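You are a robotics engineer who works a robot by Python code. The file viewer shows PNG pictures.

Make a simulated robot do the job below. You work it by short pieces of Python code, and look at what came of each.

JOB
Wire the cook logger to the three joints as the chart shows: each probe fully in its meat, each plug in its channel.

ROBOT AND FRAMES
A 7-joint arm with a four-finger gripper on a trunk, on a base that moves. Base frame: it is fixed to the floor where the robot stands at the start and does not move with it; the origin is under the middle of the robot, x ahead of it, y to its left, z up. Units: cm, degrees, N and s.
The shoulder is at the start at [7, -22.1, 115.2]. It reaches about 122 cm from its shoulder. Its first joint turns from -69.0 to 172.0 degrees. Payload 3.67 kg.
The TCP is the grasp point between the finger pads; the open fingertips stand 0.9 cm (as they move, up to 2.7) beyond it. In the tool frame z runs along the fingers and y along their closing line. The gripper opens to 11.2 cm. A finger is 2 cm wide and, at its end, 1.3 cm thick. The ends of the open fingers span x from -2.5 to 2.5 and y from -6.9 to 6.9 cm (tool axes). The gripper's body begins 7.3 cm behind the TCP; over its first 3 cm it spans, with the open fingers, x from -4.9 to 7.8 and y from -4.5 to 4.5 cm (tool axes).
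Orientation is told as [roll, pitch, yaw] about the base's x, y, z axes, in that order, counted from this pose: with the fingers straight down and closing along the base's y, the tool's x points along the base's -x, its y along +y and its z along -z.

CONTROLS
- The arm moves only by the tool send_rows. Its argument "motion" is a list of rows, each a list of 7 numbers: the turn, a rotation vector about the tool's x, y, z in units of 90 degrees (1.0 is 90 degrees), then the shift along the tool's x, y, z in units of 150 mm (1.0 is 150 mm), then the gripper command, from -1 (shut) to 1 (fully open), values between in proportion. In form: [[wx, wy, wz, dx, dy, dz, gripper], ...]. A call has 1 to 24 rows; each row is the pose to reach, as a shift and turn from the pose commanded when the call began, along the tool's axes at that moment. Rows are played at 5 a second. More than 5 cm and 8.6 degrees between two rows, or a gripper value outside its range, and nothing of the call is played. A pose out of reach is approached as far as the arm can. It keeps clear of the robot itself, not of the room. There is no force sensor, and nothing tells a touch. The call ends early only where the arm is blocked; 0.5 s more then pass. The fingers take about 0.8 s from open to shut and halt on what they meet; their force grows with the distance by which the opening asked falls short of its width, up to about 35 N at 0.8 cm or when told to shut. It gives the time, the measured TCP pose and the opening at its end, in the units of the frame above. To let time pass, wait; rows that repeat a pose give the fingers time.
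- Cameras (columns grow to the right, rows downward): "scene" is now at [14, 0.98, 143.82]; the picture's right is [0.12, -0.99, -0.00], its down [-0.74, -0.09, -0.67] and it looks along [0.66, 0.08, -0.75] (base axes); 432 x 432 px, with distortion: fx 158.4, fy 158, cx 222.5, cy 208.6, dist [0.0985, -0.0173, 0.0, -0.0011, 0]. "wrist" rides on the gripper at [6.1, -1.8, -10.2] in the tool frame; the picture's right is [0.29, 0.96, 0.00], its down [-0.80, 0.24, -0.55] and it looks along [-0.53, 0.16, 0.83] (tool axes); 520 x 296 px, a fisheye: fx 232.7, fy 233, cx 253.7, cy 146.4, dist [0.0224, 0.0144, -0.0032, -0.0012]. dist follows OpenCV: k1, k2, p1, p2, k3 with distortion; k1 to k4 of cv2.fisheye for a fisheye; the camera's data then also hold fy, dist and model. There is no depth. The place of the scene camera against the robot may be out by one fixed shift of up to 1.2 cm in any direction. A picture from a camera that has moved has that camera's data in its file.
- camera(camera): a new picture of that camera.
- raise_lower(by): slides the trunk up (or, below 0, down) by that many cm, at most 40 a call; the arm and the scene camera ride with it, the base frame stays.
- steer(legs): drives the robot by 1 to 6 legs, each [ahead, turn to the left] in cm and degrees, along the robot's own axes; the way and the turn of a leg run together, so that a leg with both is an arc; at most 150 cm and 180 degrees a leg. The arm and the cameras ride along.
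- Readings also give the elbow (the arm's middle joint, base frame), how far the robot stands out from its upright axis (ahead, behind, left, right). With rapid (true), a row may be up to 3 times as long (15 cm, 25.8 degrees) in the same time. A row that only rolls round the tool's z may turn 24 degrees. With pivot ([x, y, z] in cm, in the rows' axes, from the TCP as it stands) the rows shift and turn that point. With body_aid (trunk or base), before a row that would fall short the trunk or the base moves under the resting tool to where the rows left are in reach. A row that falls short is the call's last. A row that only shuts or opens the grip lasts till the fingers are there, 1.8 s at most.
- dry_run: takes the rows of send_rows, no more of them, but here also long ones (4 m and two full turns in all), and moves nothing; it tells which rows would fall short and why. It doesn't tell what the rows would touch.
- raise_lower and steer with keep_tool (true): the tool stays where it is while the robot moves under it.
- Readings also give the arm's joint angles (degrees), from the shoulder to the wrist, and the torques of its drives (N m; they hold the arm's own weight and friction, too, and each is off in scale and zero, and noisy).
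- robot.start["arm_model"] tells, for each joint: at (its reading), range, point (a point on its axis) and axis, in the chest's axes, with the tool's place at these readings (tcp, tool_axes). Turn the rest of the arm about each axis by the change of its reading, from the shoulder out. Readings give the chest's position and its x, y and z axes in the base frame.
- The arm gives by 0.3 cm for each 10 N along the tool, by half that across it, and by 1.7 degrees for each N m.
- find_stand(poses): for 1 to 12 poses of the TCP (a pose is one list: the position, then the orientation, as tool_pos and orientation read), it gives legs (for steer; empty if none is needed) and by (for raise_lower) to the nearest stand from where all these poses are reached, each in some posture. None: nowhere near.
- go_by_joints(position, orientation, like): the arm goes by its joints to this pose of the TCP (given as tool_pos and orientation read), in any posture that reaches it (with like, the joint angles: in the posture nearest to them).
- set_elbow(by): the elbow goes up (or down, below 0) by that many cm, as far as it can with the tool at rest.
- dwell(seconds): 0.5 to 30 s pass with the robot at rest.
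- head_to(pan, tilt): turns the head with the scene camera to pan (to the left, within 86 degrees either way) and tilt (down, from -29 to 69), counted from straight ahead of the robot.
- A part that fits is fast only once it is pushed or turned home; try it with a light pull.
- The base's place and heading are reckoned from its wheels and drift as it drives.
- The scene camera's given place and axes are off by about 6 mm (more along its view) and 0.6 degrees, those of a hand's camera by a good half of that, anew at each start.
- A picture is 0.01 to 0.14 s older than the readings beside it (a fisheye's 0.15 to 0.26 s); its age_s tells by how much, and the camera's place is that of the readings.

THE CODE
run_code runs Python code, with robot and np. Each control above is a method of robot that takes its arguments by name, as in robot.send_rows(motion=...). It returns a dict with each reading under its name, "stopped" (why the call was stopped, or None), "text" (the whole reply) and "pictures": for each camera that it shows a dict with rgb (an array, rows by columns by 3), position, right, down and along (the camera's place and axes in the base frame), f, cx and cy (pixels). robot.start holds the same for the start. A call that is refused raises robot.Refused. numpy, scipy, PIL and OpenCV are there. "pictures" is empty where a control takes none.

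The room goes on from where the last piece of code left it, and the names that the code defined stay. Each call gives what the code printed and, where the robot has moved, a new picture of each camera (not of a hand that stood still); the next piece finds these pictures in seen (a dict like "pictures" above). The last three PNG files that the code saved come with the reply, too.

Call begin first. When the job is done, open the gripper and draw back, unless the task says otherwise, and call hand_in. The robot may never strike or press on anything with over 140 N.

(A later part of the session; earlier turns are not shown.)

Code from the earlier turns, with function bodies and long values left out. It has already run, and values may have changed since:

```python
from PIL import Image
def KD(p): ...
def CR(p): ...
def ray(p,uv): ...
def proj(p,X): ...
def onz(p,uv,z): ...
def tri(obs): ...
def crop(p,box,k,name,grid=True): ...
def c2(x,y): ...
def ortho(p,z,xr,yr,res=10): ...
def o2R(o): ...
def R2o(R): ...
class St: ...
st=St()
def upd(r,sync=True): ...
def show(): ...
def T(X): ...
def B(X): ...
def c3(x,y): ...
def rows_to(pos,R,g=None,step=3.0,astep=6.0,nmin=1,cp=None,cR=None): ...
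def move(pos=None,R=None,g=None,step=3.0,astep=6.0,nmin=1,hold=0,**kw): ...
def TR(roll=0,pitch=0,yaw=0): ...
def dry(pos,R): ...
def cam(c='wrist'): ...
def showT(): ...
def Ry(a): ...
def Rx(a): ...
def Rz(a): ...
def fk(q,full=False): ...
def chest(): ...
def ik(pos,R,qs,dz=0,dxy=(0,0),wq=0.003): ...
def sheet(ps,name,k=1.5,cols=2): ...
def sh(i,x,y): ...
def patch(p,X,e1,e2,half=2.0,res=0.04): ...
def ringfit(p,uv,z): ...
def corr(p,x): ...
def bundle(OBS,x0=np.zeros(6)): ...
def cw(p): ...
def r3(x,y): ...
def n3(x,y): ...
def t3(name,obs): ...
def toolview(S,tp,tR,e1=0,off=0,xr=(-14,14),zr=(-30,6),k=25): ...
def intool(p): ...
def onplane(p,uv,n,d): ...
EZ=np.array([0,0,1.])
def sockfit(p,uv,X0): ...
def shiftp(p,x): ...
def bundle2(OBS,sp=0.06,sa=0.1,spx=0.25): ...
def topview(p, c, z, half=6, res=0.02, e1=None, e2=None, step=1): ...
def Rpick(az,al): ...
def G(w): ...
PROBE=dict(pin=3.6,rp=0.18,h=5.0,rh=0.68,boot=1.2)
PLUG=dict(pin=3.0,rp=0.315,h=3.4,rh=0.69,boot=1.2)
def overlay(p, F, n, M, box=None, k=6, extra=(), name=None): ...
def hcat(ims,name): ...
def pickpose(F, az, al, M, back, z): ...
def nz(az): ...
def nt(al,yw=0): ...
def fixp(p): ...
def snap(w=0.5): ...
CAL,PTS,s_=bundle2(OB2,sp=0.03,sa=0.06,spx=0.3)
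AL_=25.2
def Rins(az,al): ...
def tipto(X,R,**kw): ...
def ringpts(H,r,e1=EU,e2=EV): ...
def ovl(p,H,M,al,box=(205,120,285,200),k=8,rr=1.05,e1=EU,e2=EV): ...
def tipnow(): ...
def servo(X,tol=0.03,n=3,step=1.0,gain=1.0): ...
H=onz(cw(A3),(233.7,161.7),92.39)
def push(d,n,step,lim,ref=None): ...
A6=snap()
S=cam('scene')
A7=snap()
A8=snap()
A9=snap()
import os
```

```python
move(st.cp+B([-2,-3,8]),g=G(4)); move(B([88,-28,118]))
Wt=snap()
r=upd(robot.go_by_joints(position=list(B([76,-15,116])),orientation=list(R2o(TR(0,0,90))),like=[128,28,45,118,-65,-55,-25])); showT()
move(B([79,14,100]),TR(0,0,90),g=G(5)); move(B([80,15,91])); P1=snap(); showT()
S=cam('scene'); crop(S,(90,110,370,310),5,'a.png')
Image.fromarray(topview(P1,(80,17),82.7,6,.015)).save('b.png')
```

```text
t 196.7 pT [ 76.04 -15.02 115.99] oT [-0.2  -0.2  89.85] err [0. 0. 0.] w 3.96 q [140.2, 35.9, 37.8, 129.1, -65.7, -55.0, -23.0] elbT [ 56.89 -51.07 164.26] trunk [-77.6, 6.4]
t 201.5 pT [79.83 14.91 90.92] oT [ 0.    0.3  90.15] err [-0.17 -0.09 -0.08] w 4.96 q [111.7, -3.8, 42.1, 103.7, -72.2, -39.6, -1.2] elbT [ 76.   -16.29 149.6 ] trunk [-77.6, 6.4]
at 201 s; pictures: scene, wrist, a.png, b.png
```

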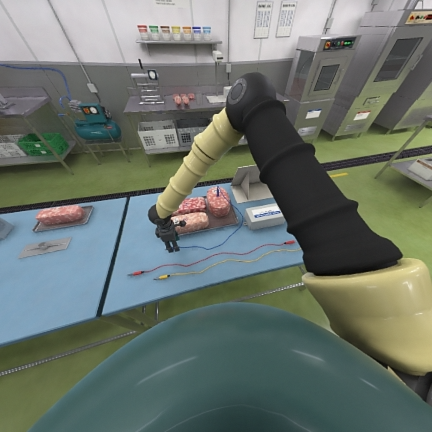

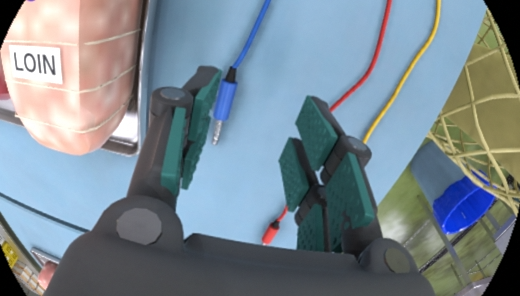

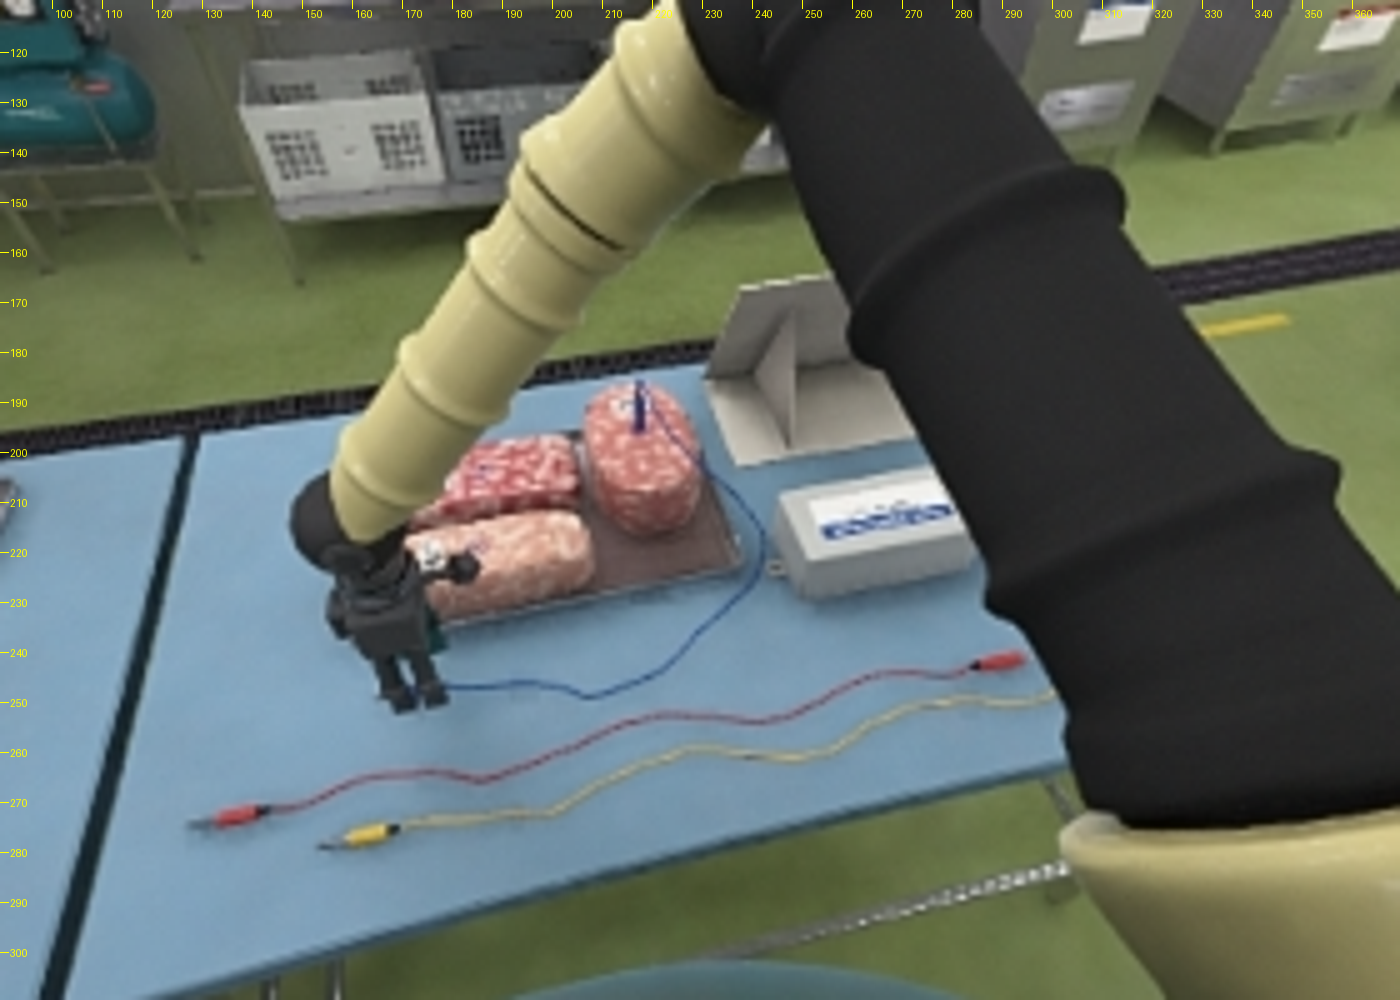

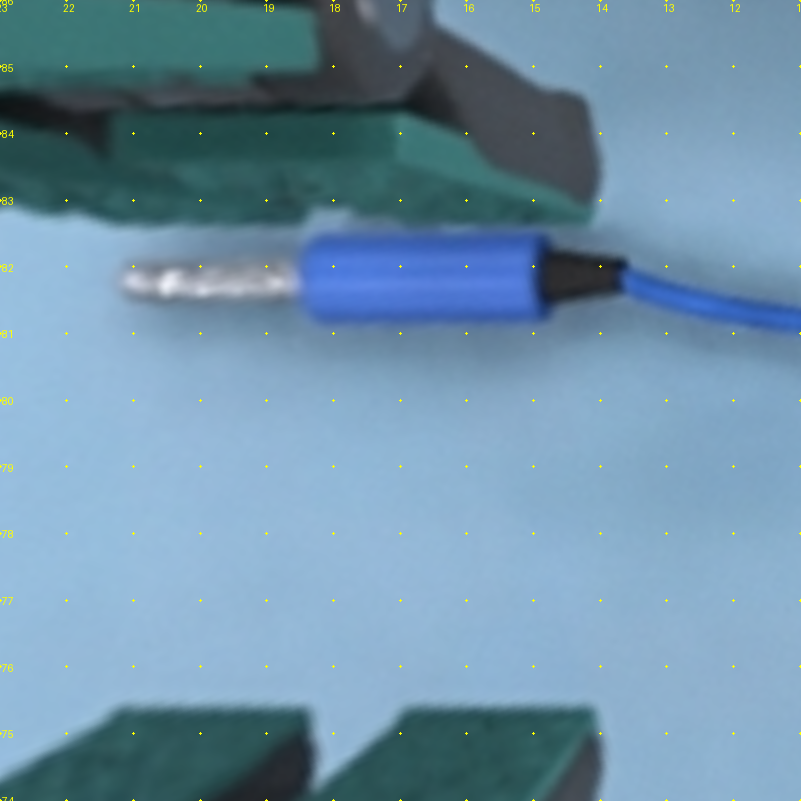

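```python
def plugpose(F,az,margin=0.4,z=84.8):
    P=np.array(F)-nz(az)*(2.5+margin); P[2]=z; return P,TR(0,0,az)
Fp=B([81.8,18.2,82.68]); azp=91.3
P,R=plugpose(Fp,azp)
move(P+[0,0,3],R,g=G(3.0),step=1.5); P2=snap(); showT()
hcat([overlay(cw(P1),Fp,nz(azp),PLUG,k=7),overlay(cw(P2),Fp,nz(azp),PLUG,k=7)],'a.png')
```

```text
t 203.0 pT [81.7  15.22 87.76] oT [ 0.3   0.2  91.25] err [-0.17 -0.08 -0.04] w 2.97 q [108.4, -4.3, 41.2, 99.7, -72.6, -39.7, -4.0] elbT [ 76.89 -15.83 146.32] trunk [-77.6, 6.4]
at 203 s; pictures: scene, wrist, a.png
```

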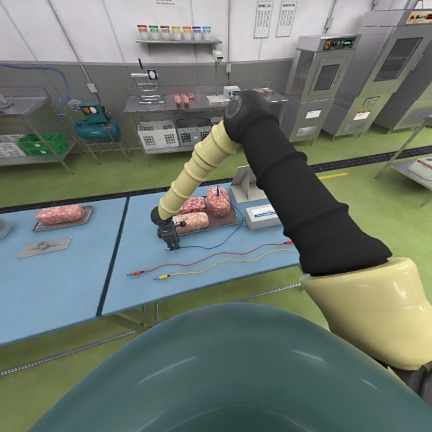

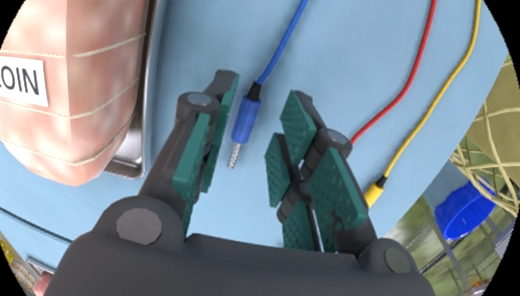

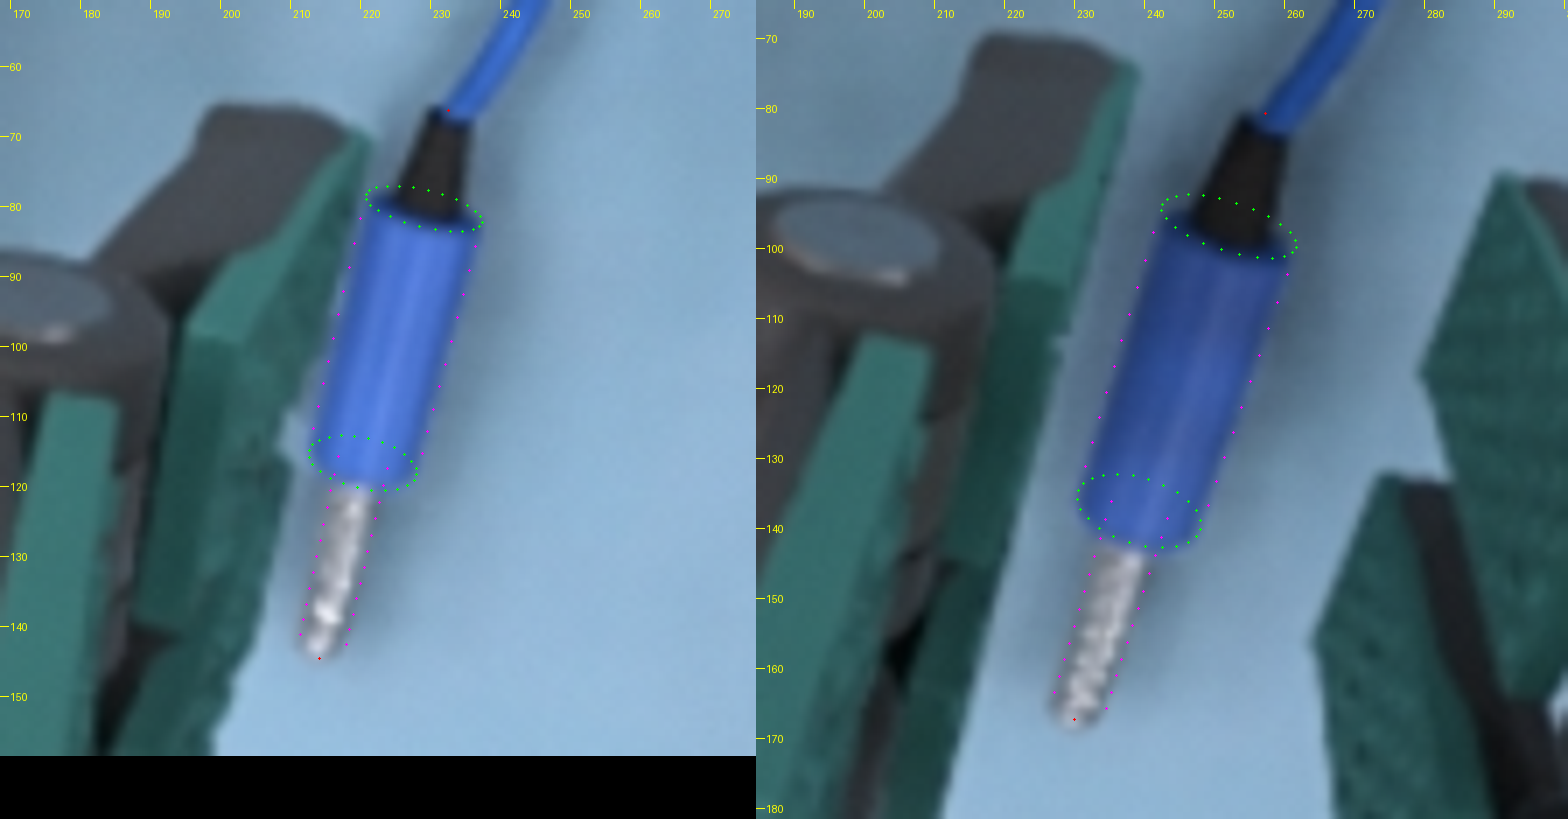

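```python
PLUG.update(h=3.3,rh=0.66,rp=0.3)
P=P+B([0.12,0.08,0])
move(P+[0,0,0.15],step=0.8,hold=1); showT()
move(P,g=G(1.9),hold=1); P3=snap(); showT()
move(g=-1,hold=3); P4=snap(); showT()
move(P+[0,0,2],step=0.7); P5=snap(); showT()
hcat([overlay(cw(P3),Fp,nz(azp),PLUG,box=(200,90,290,210),k=7),crop(P4,(200,90,290,210),7,None),crop(P5,(200,90,290,210),7,None)],'a.png')
```

```text
t 204.2 pT [81.75 15.24 84.91] oT [ 0.3   0.2  91.25] err [-0.24 -0.14 -0.04] w 2.97 q [106.3, -5.6, 39.5, 98.0, -73.5, -38.2, -3.7] elbT [ 77.34 -14.53 144.3 ] trunk [-77.6, 6.4]
t 205.2 pT [81.72 15.19 84.64] oT [ 0.2   0.1  91.25] err [-0.26 -0.19 -0.16] w 1.88 q [106.2, -5.6, 39.3, 97.9, -73.6, -37.9, -3.6] elbT [ 77.04 -14.54 144.12] trunk [-77.6, 6.4]
t 206.8 pT [81.74 15.19 84.62] oT [ 0.2   0.1  91.25] err [-0.24 -0.19 -0.18] w 1.44 q [106.2, -5.6, 39.3, 97.9, -73.6, -37.9, -3.6] elbT [ 77.04 -14.54 144.12] trunk [-77.6, 6.4]
t 208.4 pT [81.74 15.41 86.67] oT [ 0.2   0.1  91.25] err [-0.25  0.03 -0.13] w 1.44 q [107.5, -4.8, 40.6, 98.9, -73.0, -39.2, -3.9] elbT [ 77.11 -15.76 145.56] trunk [-77.6, 6.4]
at 208 s; pictures: scene, wrist, a.png
```

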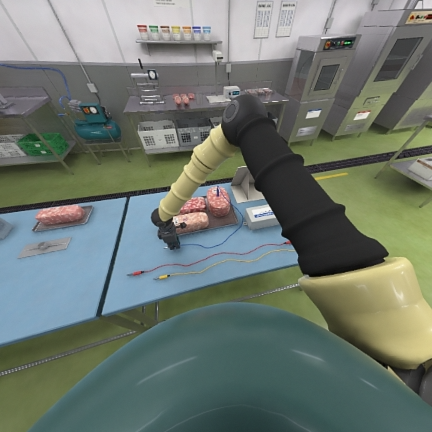

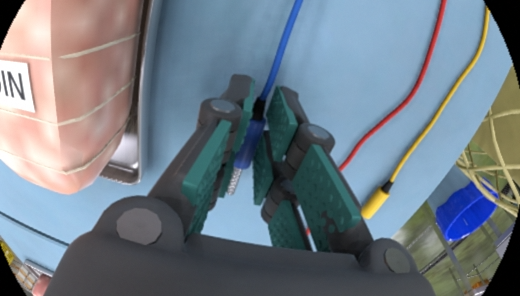

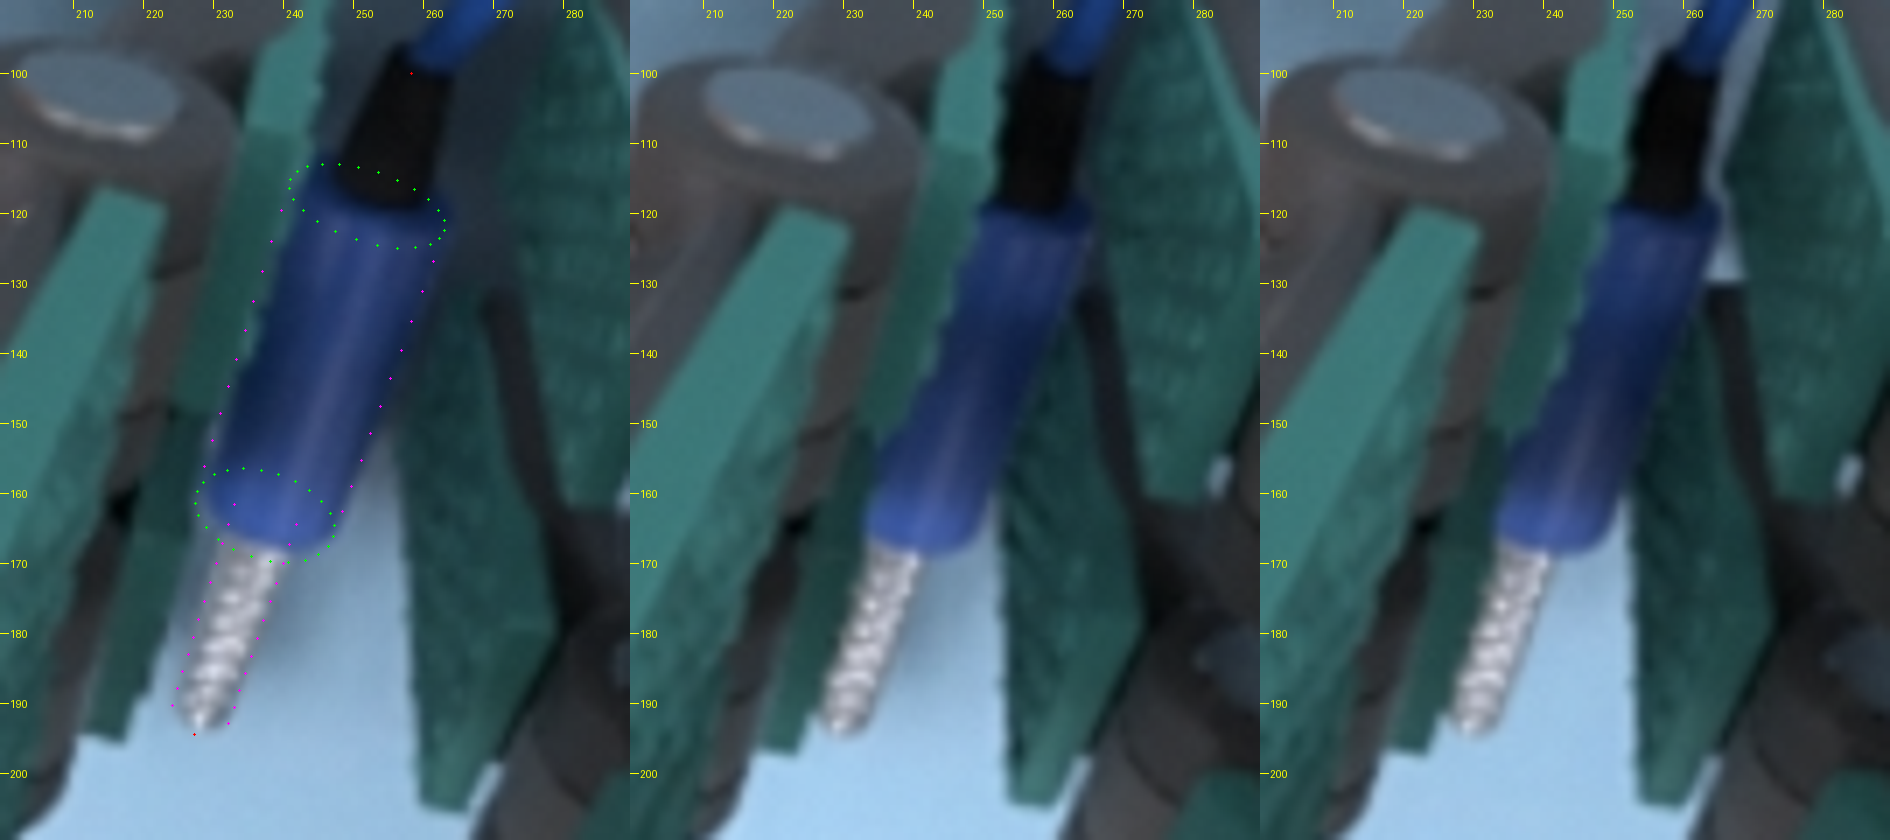

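```python
WT=intool(P5)
tipT=onplane(WT,(229.3,194.3),[0,0,1],P4['tp'][2]-82.66); print(tipT, onplane(WT,(260.8,98.5),[0,0,1],P4['tp'][2]-82.66))
move(B([80,12,97]),step=2)
move(B([83,-10,100]),TR(0,0,120),step=2,astep=5)
move(B([90,-24,100]),TR(0,0,155),step=2,astep=5); showT()
C1=snap(); S=cam('scene'); crop(S,(130,150,330,290),6,'a.png')
move(B([101.5,-25.5,99]),TR(0,0,160),step=2,astep=5); showT()
C2=snap(); S=cam('scene'); crop(S,(130,150,330,290),6,'b.png')
```

```text
[-5.97 -0.    1.96] [ 1.62 -0.05  1.96]
t 215.2 pT [ 89.98 -24.09 100.11] oT [  0.3   -0.2  155.25] err [-0.02 -0.09  0.11] w 1.44 q [119.6, 39.1, 36.4, 109.2, -75.8, -52.6, -100.9] elbT [ 64.57 -53.18 151.02] trunk [-77.6, 6.4]
t 217.3 pT [101.43 -25.42  99.  ] oT [  0.3   -0.3  160.05] err [-0.07  0.08 -0.  ] w 1.44 q [111.7, 34.8, 41.6, 90.5, -68.7, -56.5, -118.8] elbT [ 69.12 -49.57 146.67] trunk [-77.6, 6.4]
at 218 s; pictures: scene, wrist, a.png, b.png
```

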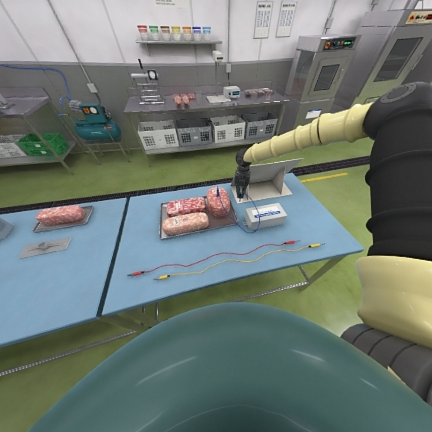

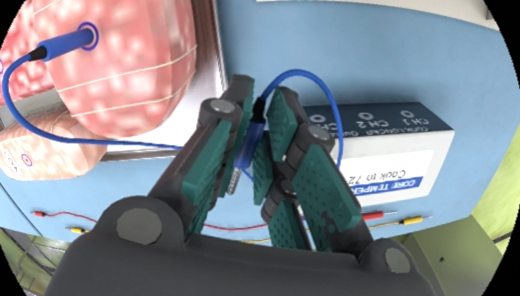

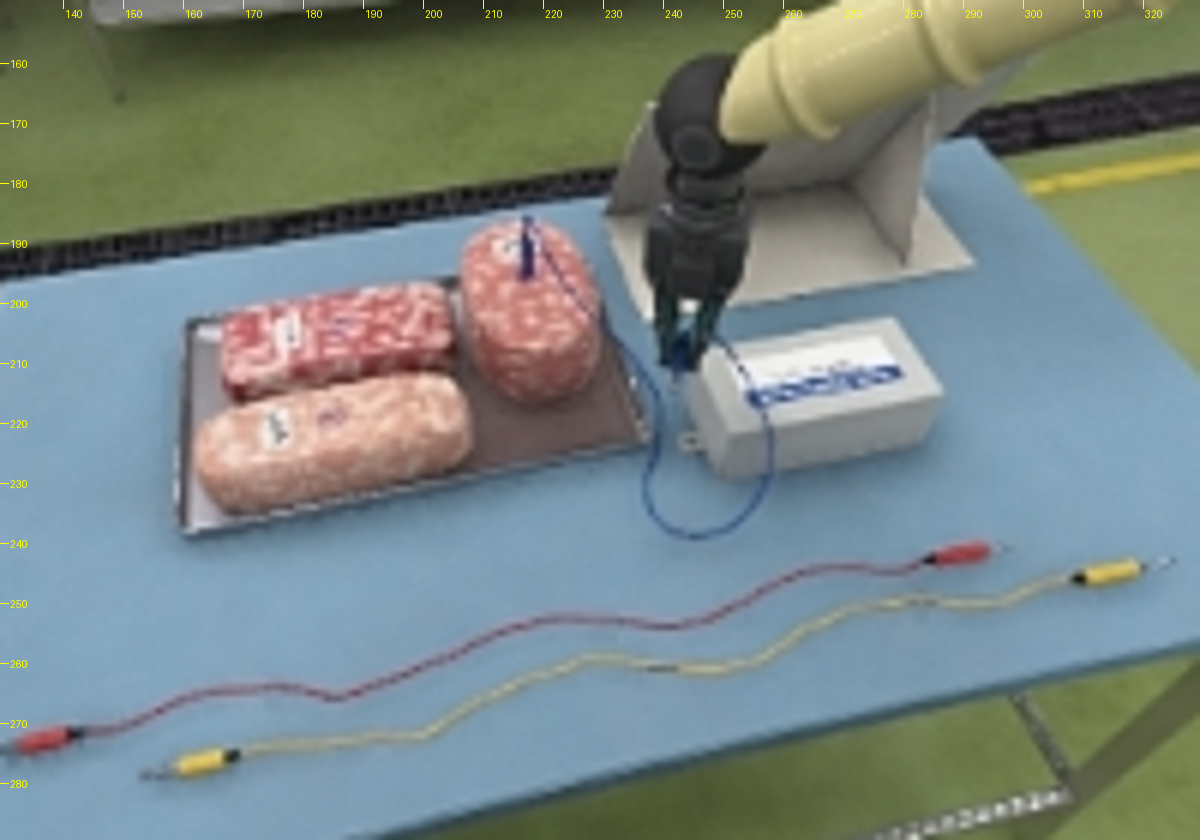

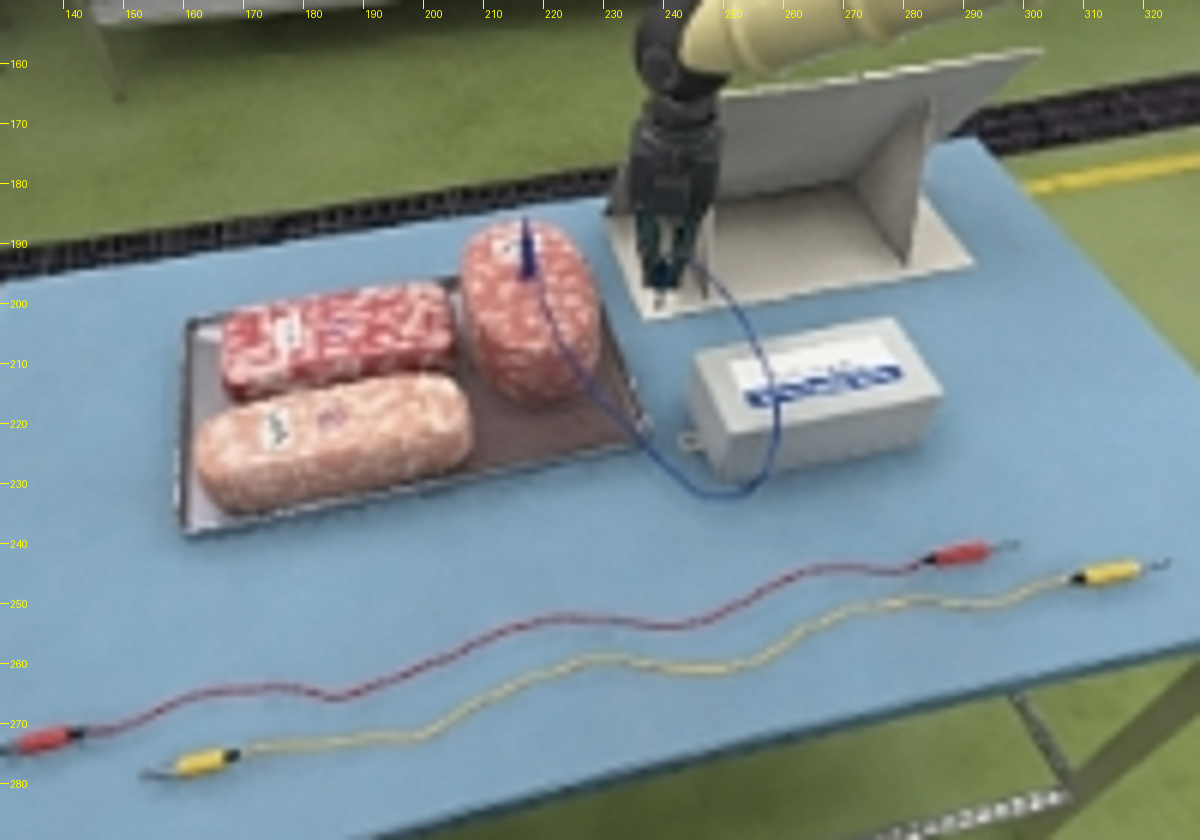

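```python
move(B([99,-27,108]),TR(0,0,180),step=2,astep=5)
move(B([97,-44,109]),TR(0,0,190),step=2,astep=5); showT()
C1=snap(); S=cam('scene'); crop(S,(130,130,330,270),6,'a.png')
```

```text
t 222.1 pT [ 97.09 -43.84 108.98] oT [   0.     -0.4  -170.05] err [ 0.09  0.16 -0.02] w 1.44 q [123.1, 53.4, 40.2, 94.3, -71.2, -68.0, -161.2] elbT [ 56.12 -62.52 148.41] trunk [-77.6, 6.4]
at 223 s; pictures: scene, wrist, a.png
```

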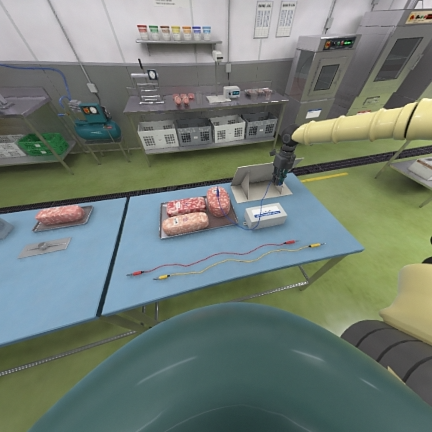

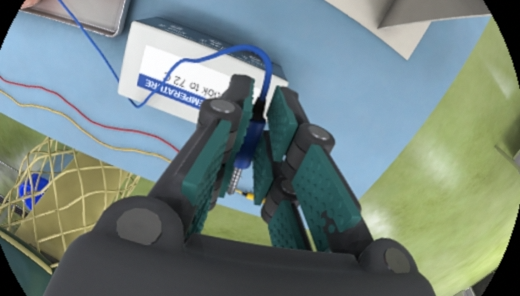

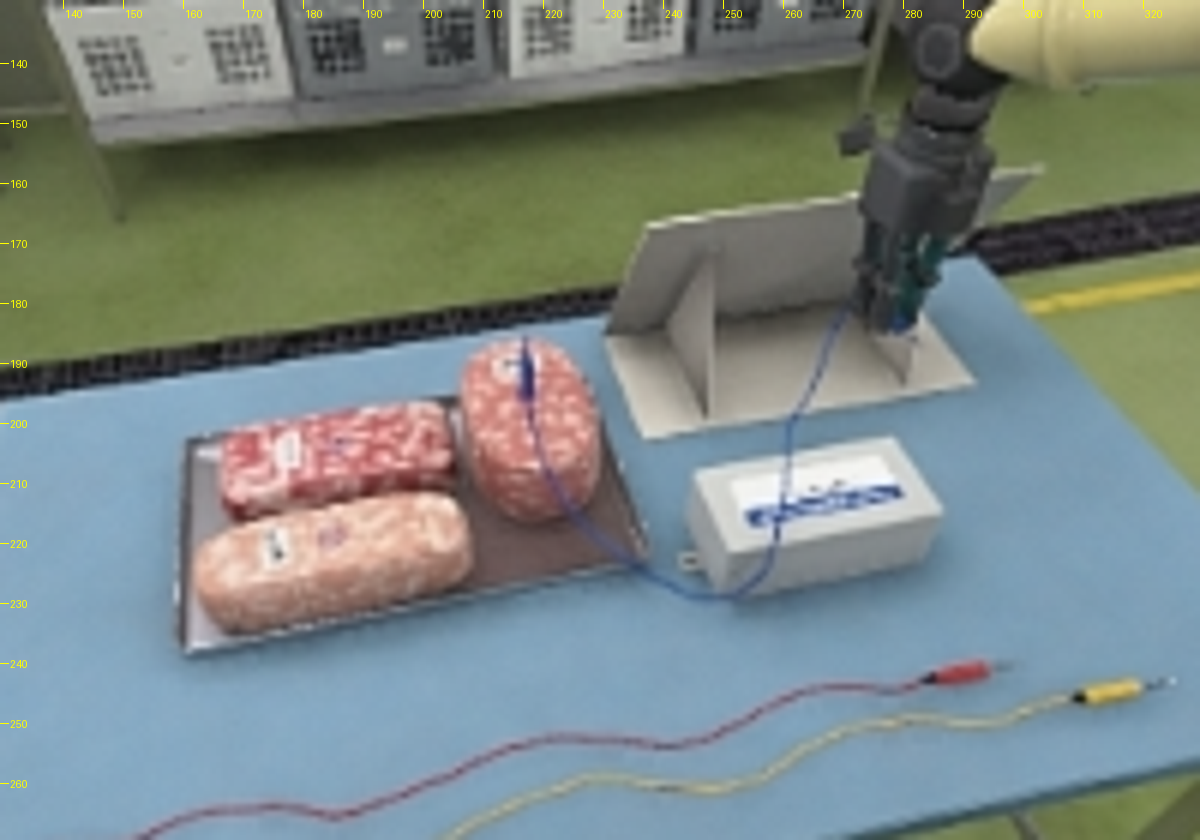

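```python
move(B([95,-36,99]),TR(0,0,190),step=1.5)
move(B([93,-28,96]),TR(0,0,190),step=1.5); showT()
C1=snap(); S=cam('scene'); crop(S,(160,150,310,260),8,'a.png')
```

```text
t 226.4 pT [ 92.91 -27.89  96.03] oT [   0.     -0.2  -169.95] err [-0.09  0.11  0.03] w 1.44 q [113.0, 42.5, 40.0, 103.3, -78.7, -54.4, -140.4] elbT [ 65.05 -55.51 145.59] trunk [-77.6, 6.4]
at 227 s; pictures: scene, wrist, a.png
```

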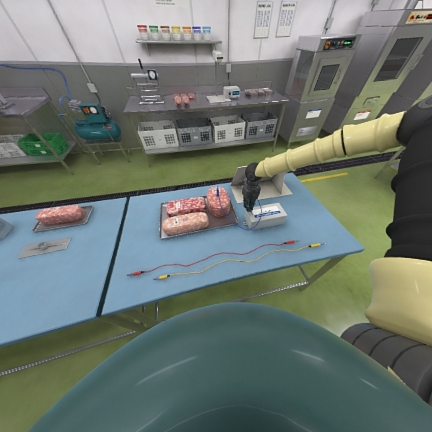

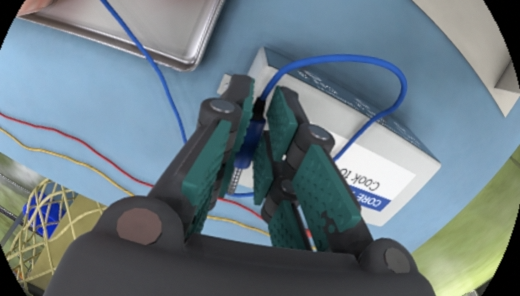

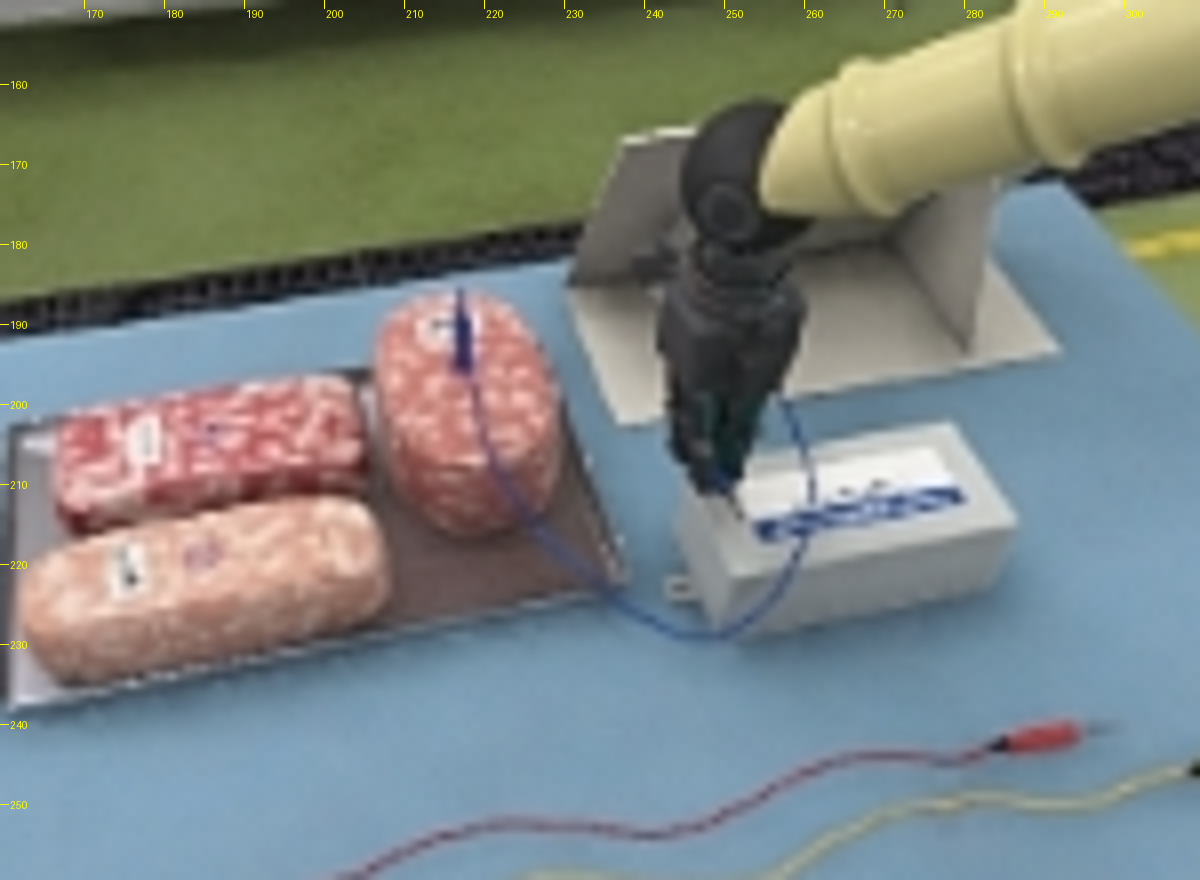

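```python
move(B([90,-24,112]),TR(0,0,190),step=2)
move(B([82,-14,112]),TR(0,0,195),step=2); showT()
C1=snap(); S=cam('scene'); crop(S,(160,150,310,260),8,'a.png')
```

```text
t 231.3 pT [ 81.98 -14.06 112.08] oT [  -0.1    -0.2  -164.95] err [-0.02 -0.06  0.08] w 1.44 q [126.9, 38.2, 47.0, 121.1, -72.4, -61.4, -127.7] elbT [ 62.39 -51.95 155.94] trunk [-77.6, 6.4]
at 232 s; pictures: scene, wrist, a.png
```

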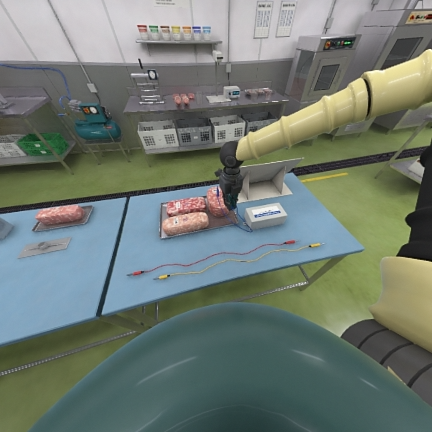

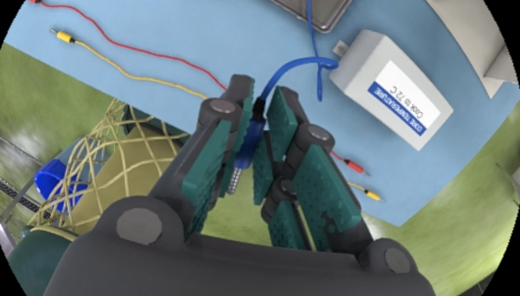

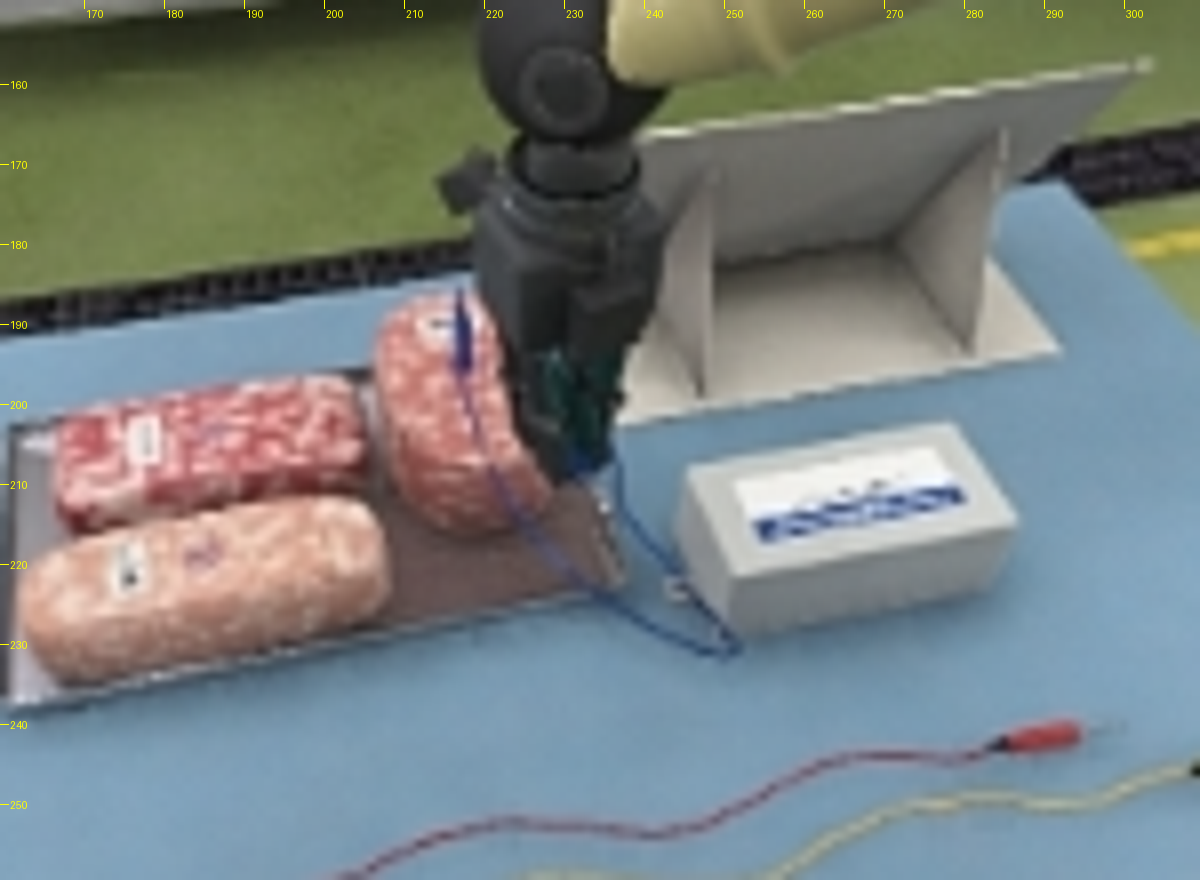

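```python
move(B([100,-18,110]),TR(0,0,195),step=2)
move(B([102,-26,104]),TR(0,0,195),step=1.5); showT()
C1=snap(); S=cam('scene'); crop(S,(160,150,310,260),8,'a.png'); crop(C1,(0,0,520,296),2,'b.png')
```

```text
t 236.8 pT [101.87 -25.89 103.88] oT [  -0.2    -0.1  -164.95] err [-0.13  0.11 -0.12] w 1.44 q [113.2, 37.7, 46.5, 90.9, -69.6, -62.5, -154.1] elbT [ 67.4  -51.65 147.08] trunk [-77.6, 6.4]
at 237 s; pictures: scene, wrist, a.png, b.png
```

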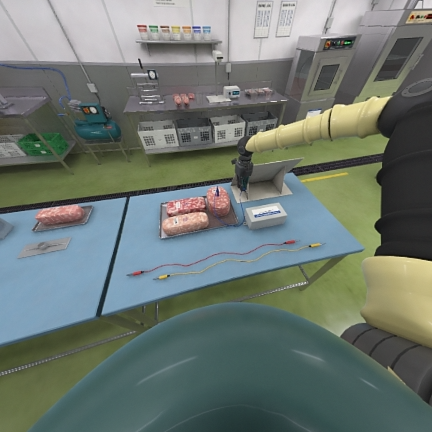

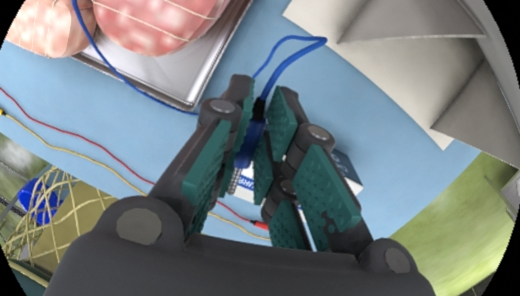

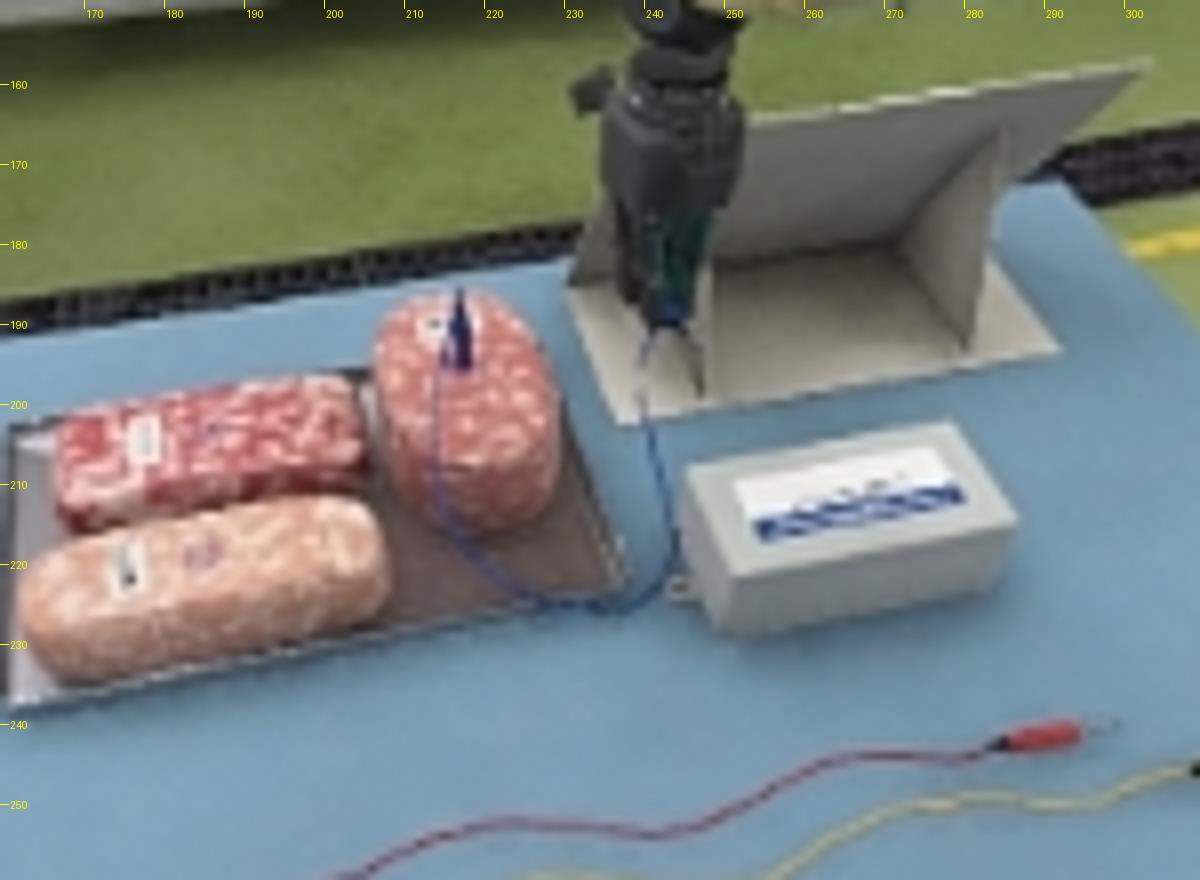

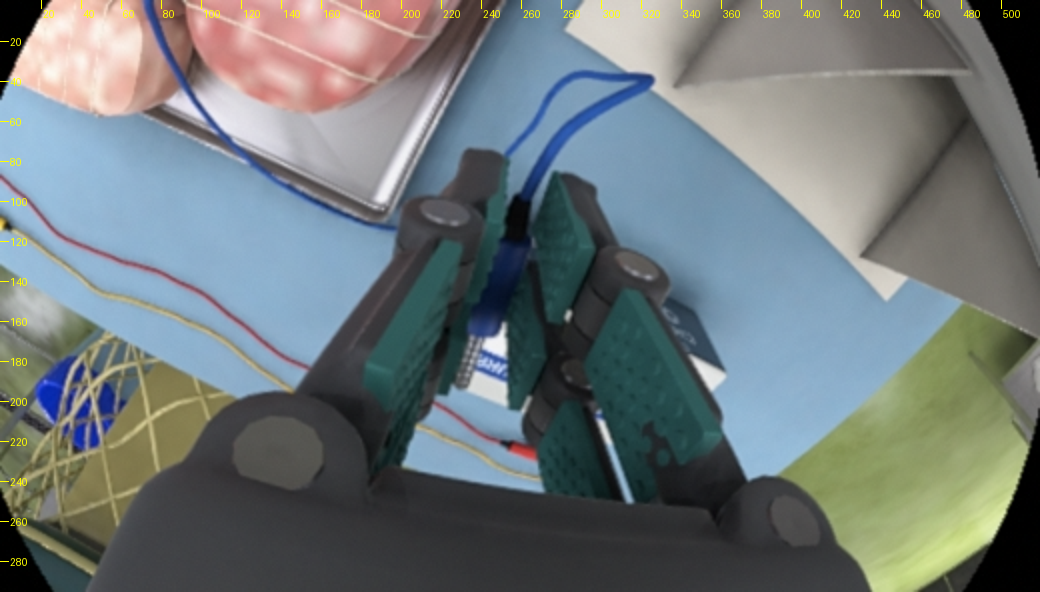

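```python
AZL=182.4; Rp=TR(0,0,AZL); fn=nz(AZL-180); ft=np.cross(EZ,fn)
move(B([102.5,-37,100]),TR(0,0,188),step=1.5)
H=PTS['ch2'].copy()
tipto(H+fn*0.8+[0,0,7],Rp,step=1.5); C2=snap()
tipto(H+fn*0.8+[0,0,1.5],Rp,step=1.5); C3=snap(); showT()
def ovp(p,box=(195,140,275,230),k=9): return ovl(p,H,PLUG,0,box,k,0.9,ft,EZ)
hcat([ovp(C3,(195,90,285,220),7),crop(C3,(195,90,285,220),7,None)],'a.png'); crop(C2,(0,0,520,296),2,'b.png')
```

```text
t 243.4 pT [102.73 -38.03  89.25] oT [   0.1    -0.1  -177.35] err [-0.1   0.09 -0.07] w 1.44 q [103.1, 41.6, 42.0, 82.1, -71.9, -53.7, -152.3] elbT [ 67.09 -54.7  138.92] trunk [-77.6, 6.4]
at 243 s; pictures: scene, wrist, a.png, b.png
```

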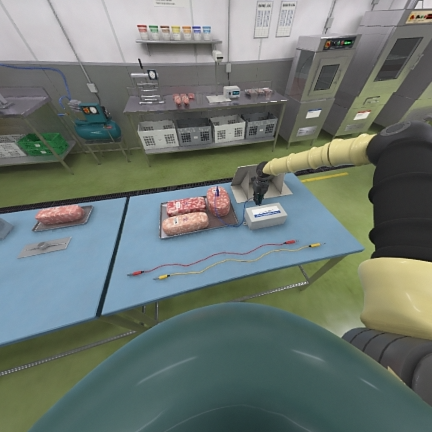

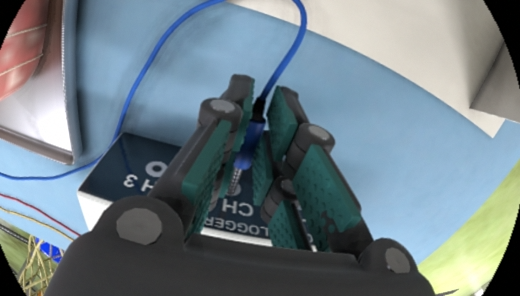

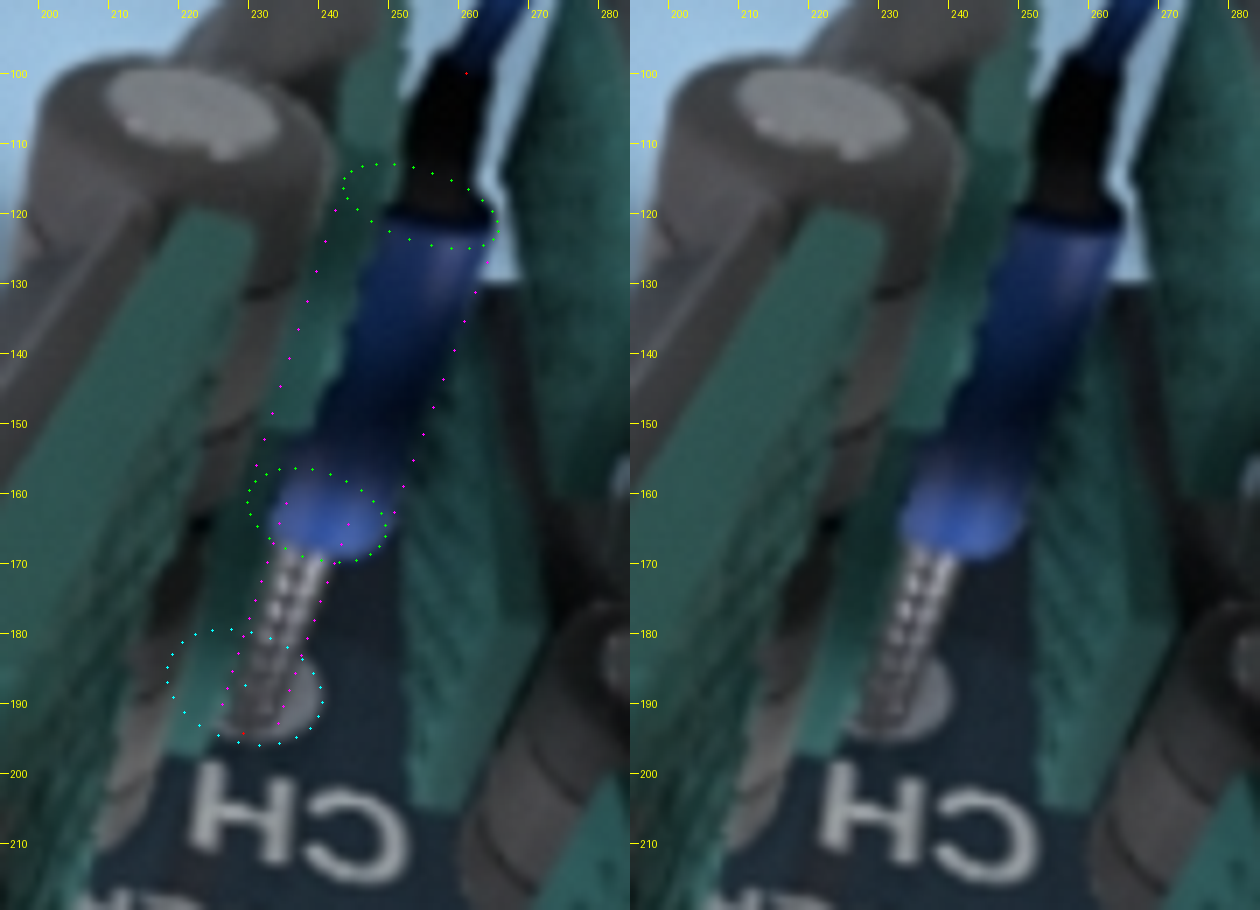

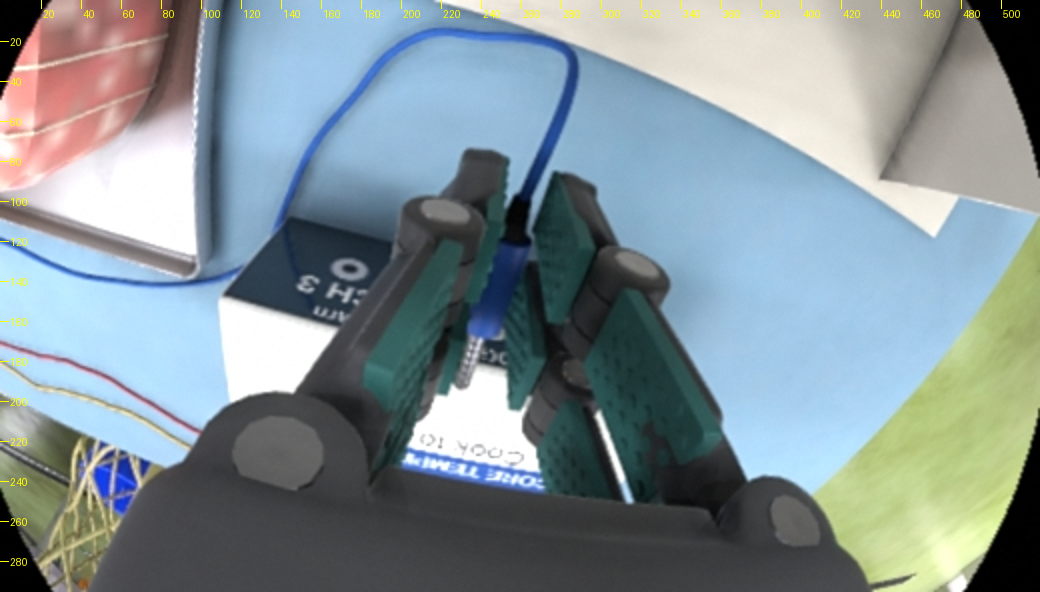

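```python
tipT=np.array([-5.88,0.02,1.97])
print(T(servo(H+fn*0.35,n=2,gain=0.6))); C4=snap(); showT()
hcat([ovp(C4,(205,160,260,225),13),crop(C4,(205,160,260,225),13,None)],'a.png')
print(T(tipnow()-H))
```

```text
[ 0.09  0.06 -0.1 ]
t 245.3 pT [102.21 -38.14  87.92] oT [   0.1    -0.1  -177.35] err [-0.13 -0.06  0.06] w 1.44 q [102.3, 41.7, 41.8, 82.4, -72.5, -52.8, -151.8] elbT [ 67.03 -54.63 138.44] trunk [-77.1, 6.9]
[ 0.26 -0.04  0.1 ]
at 245 s; pictures: scene, wrist, a.png
```

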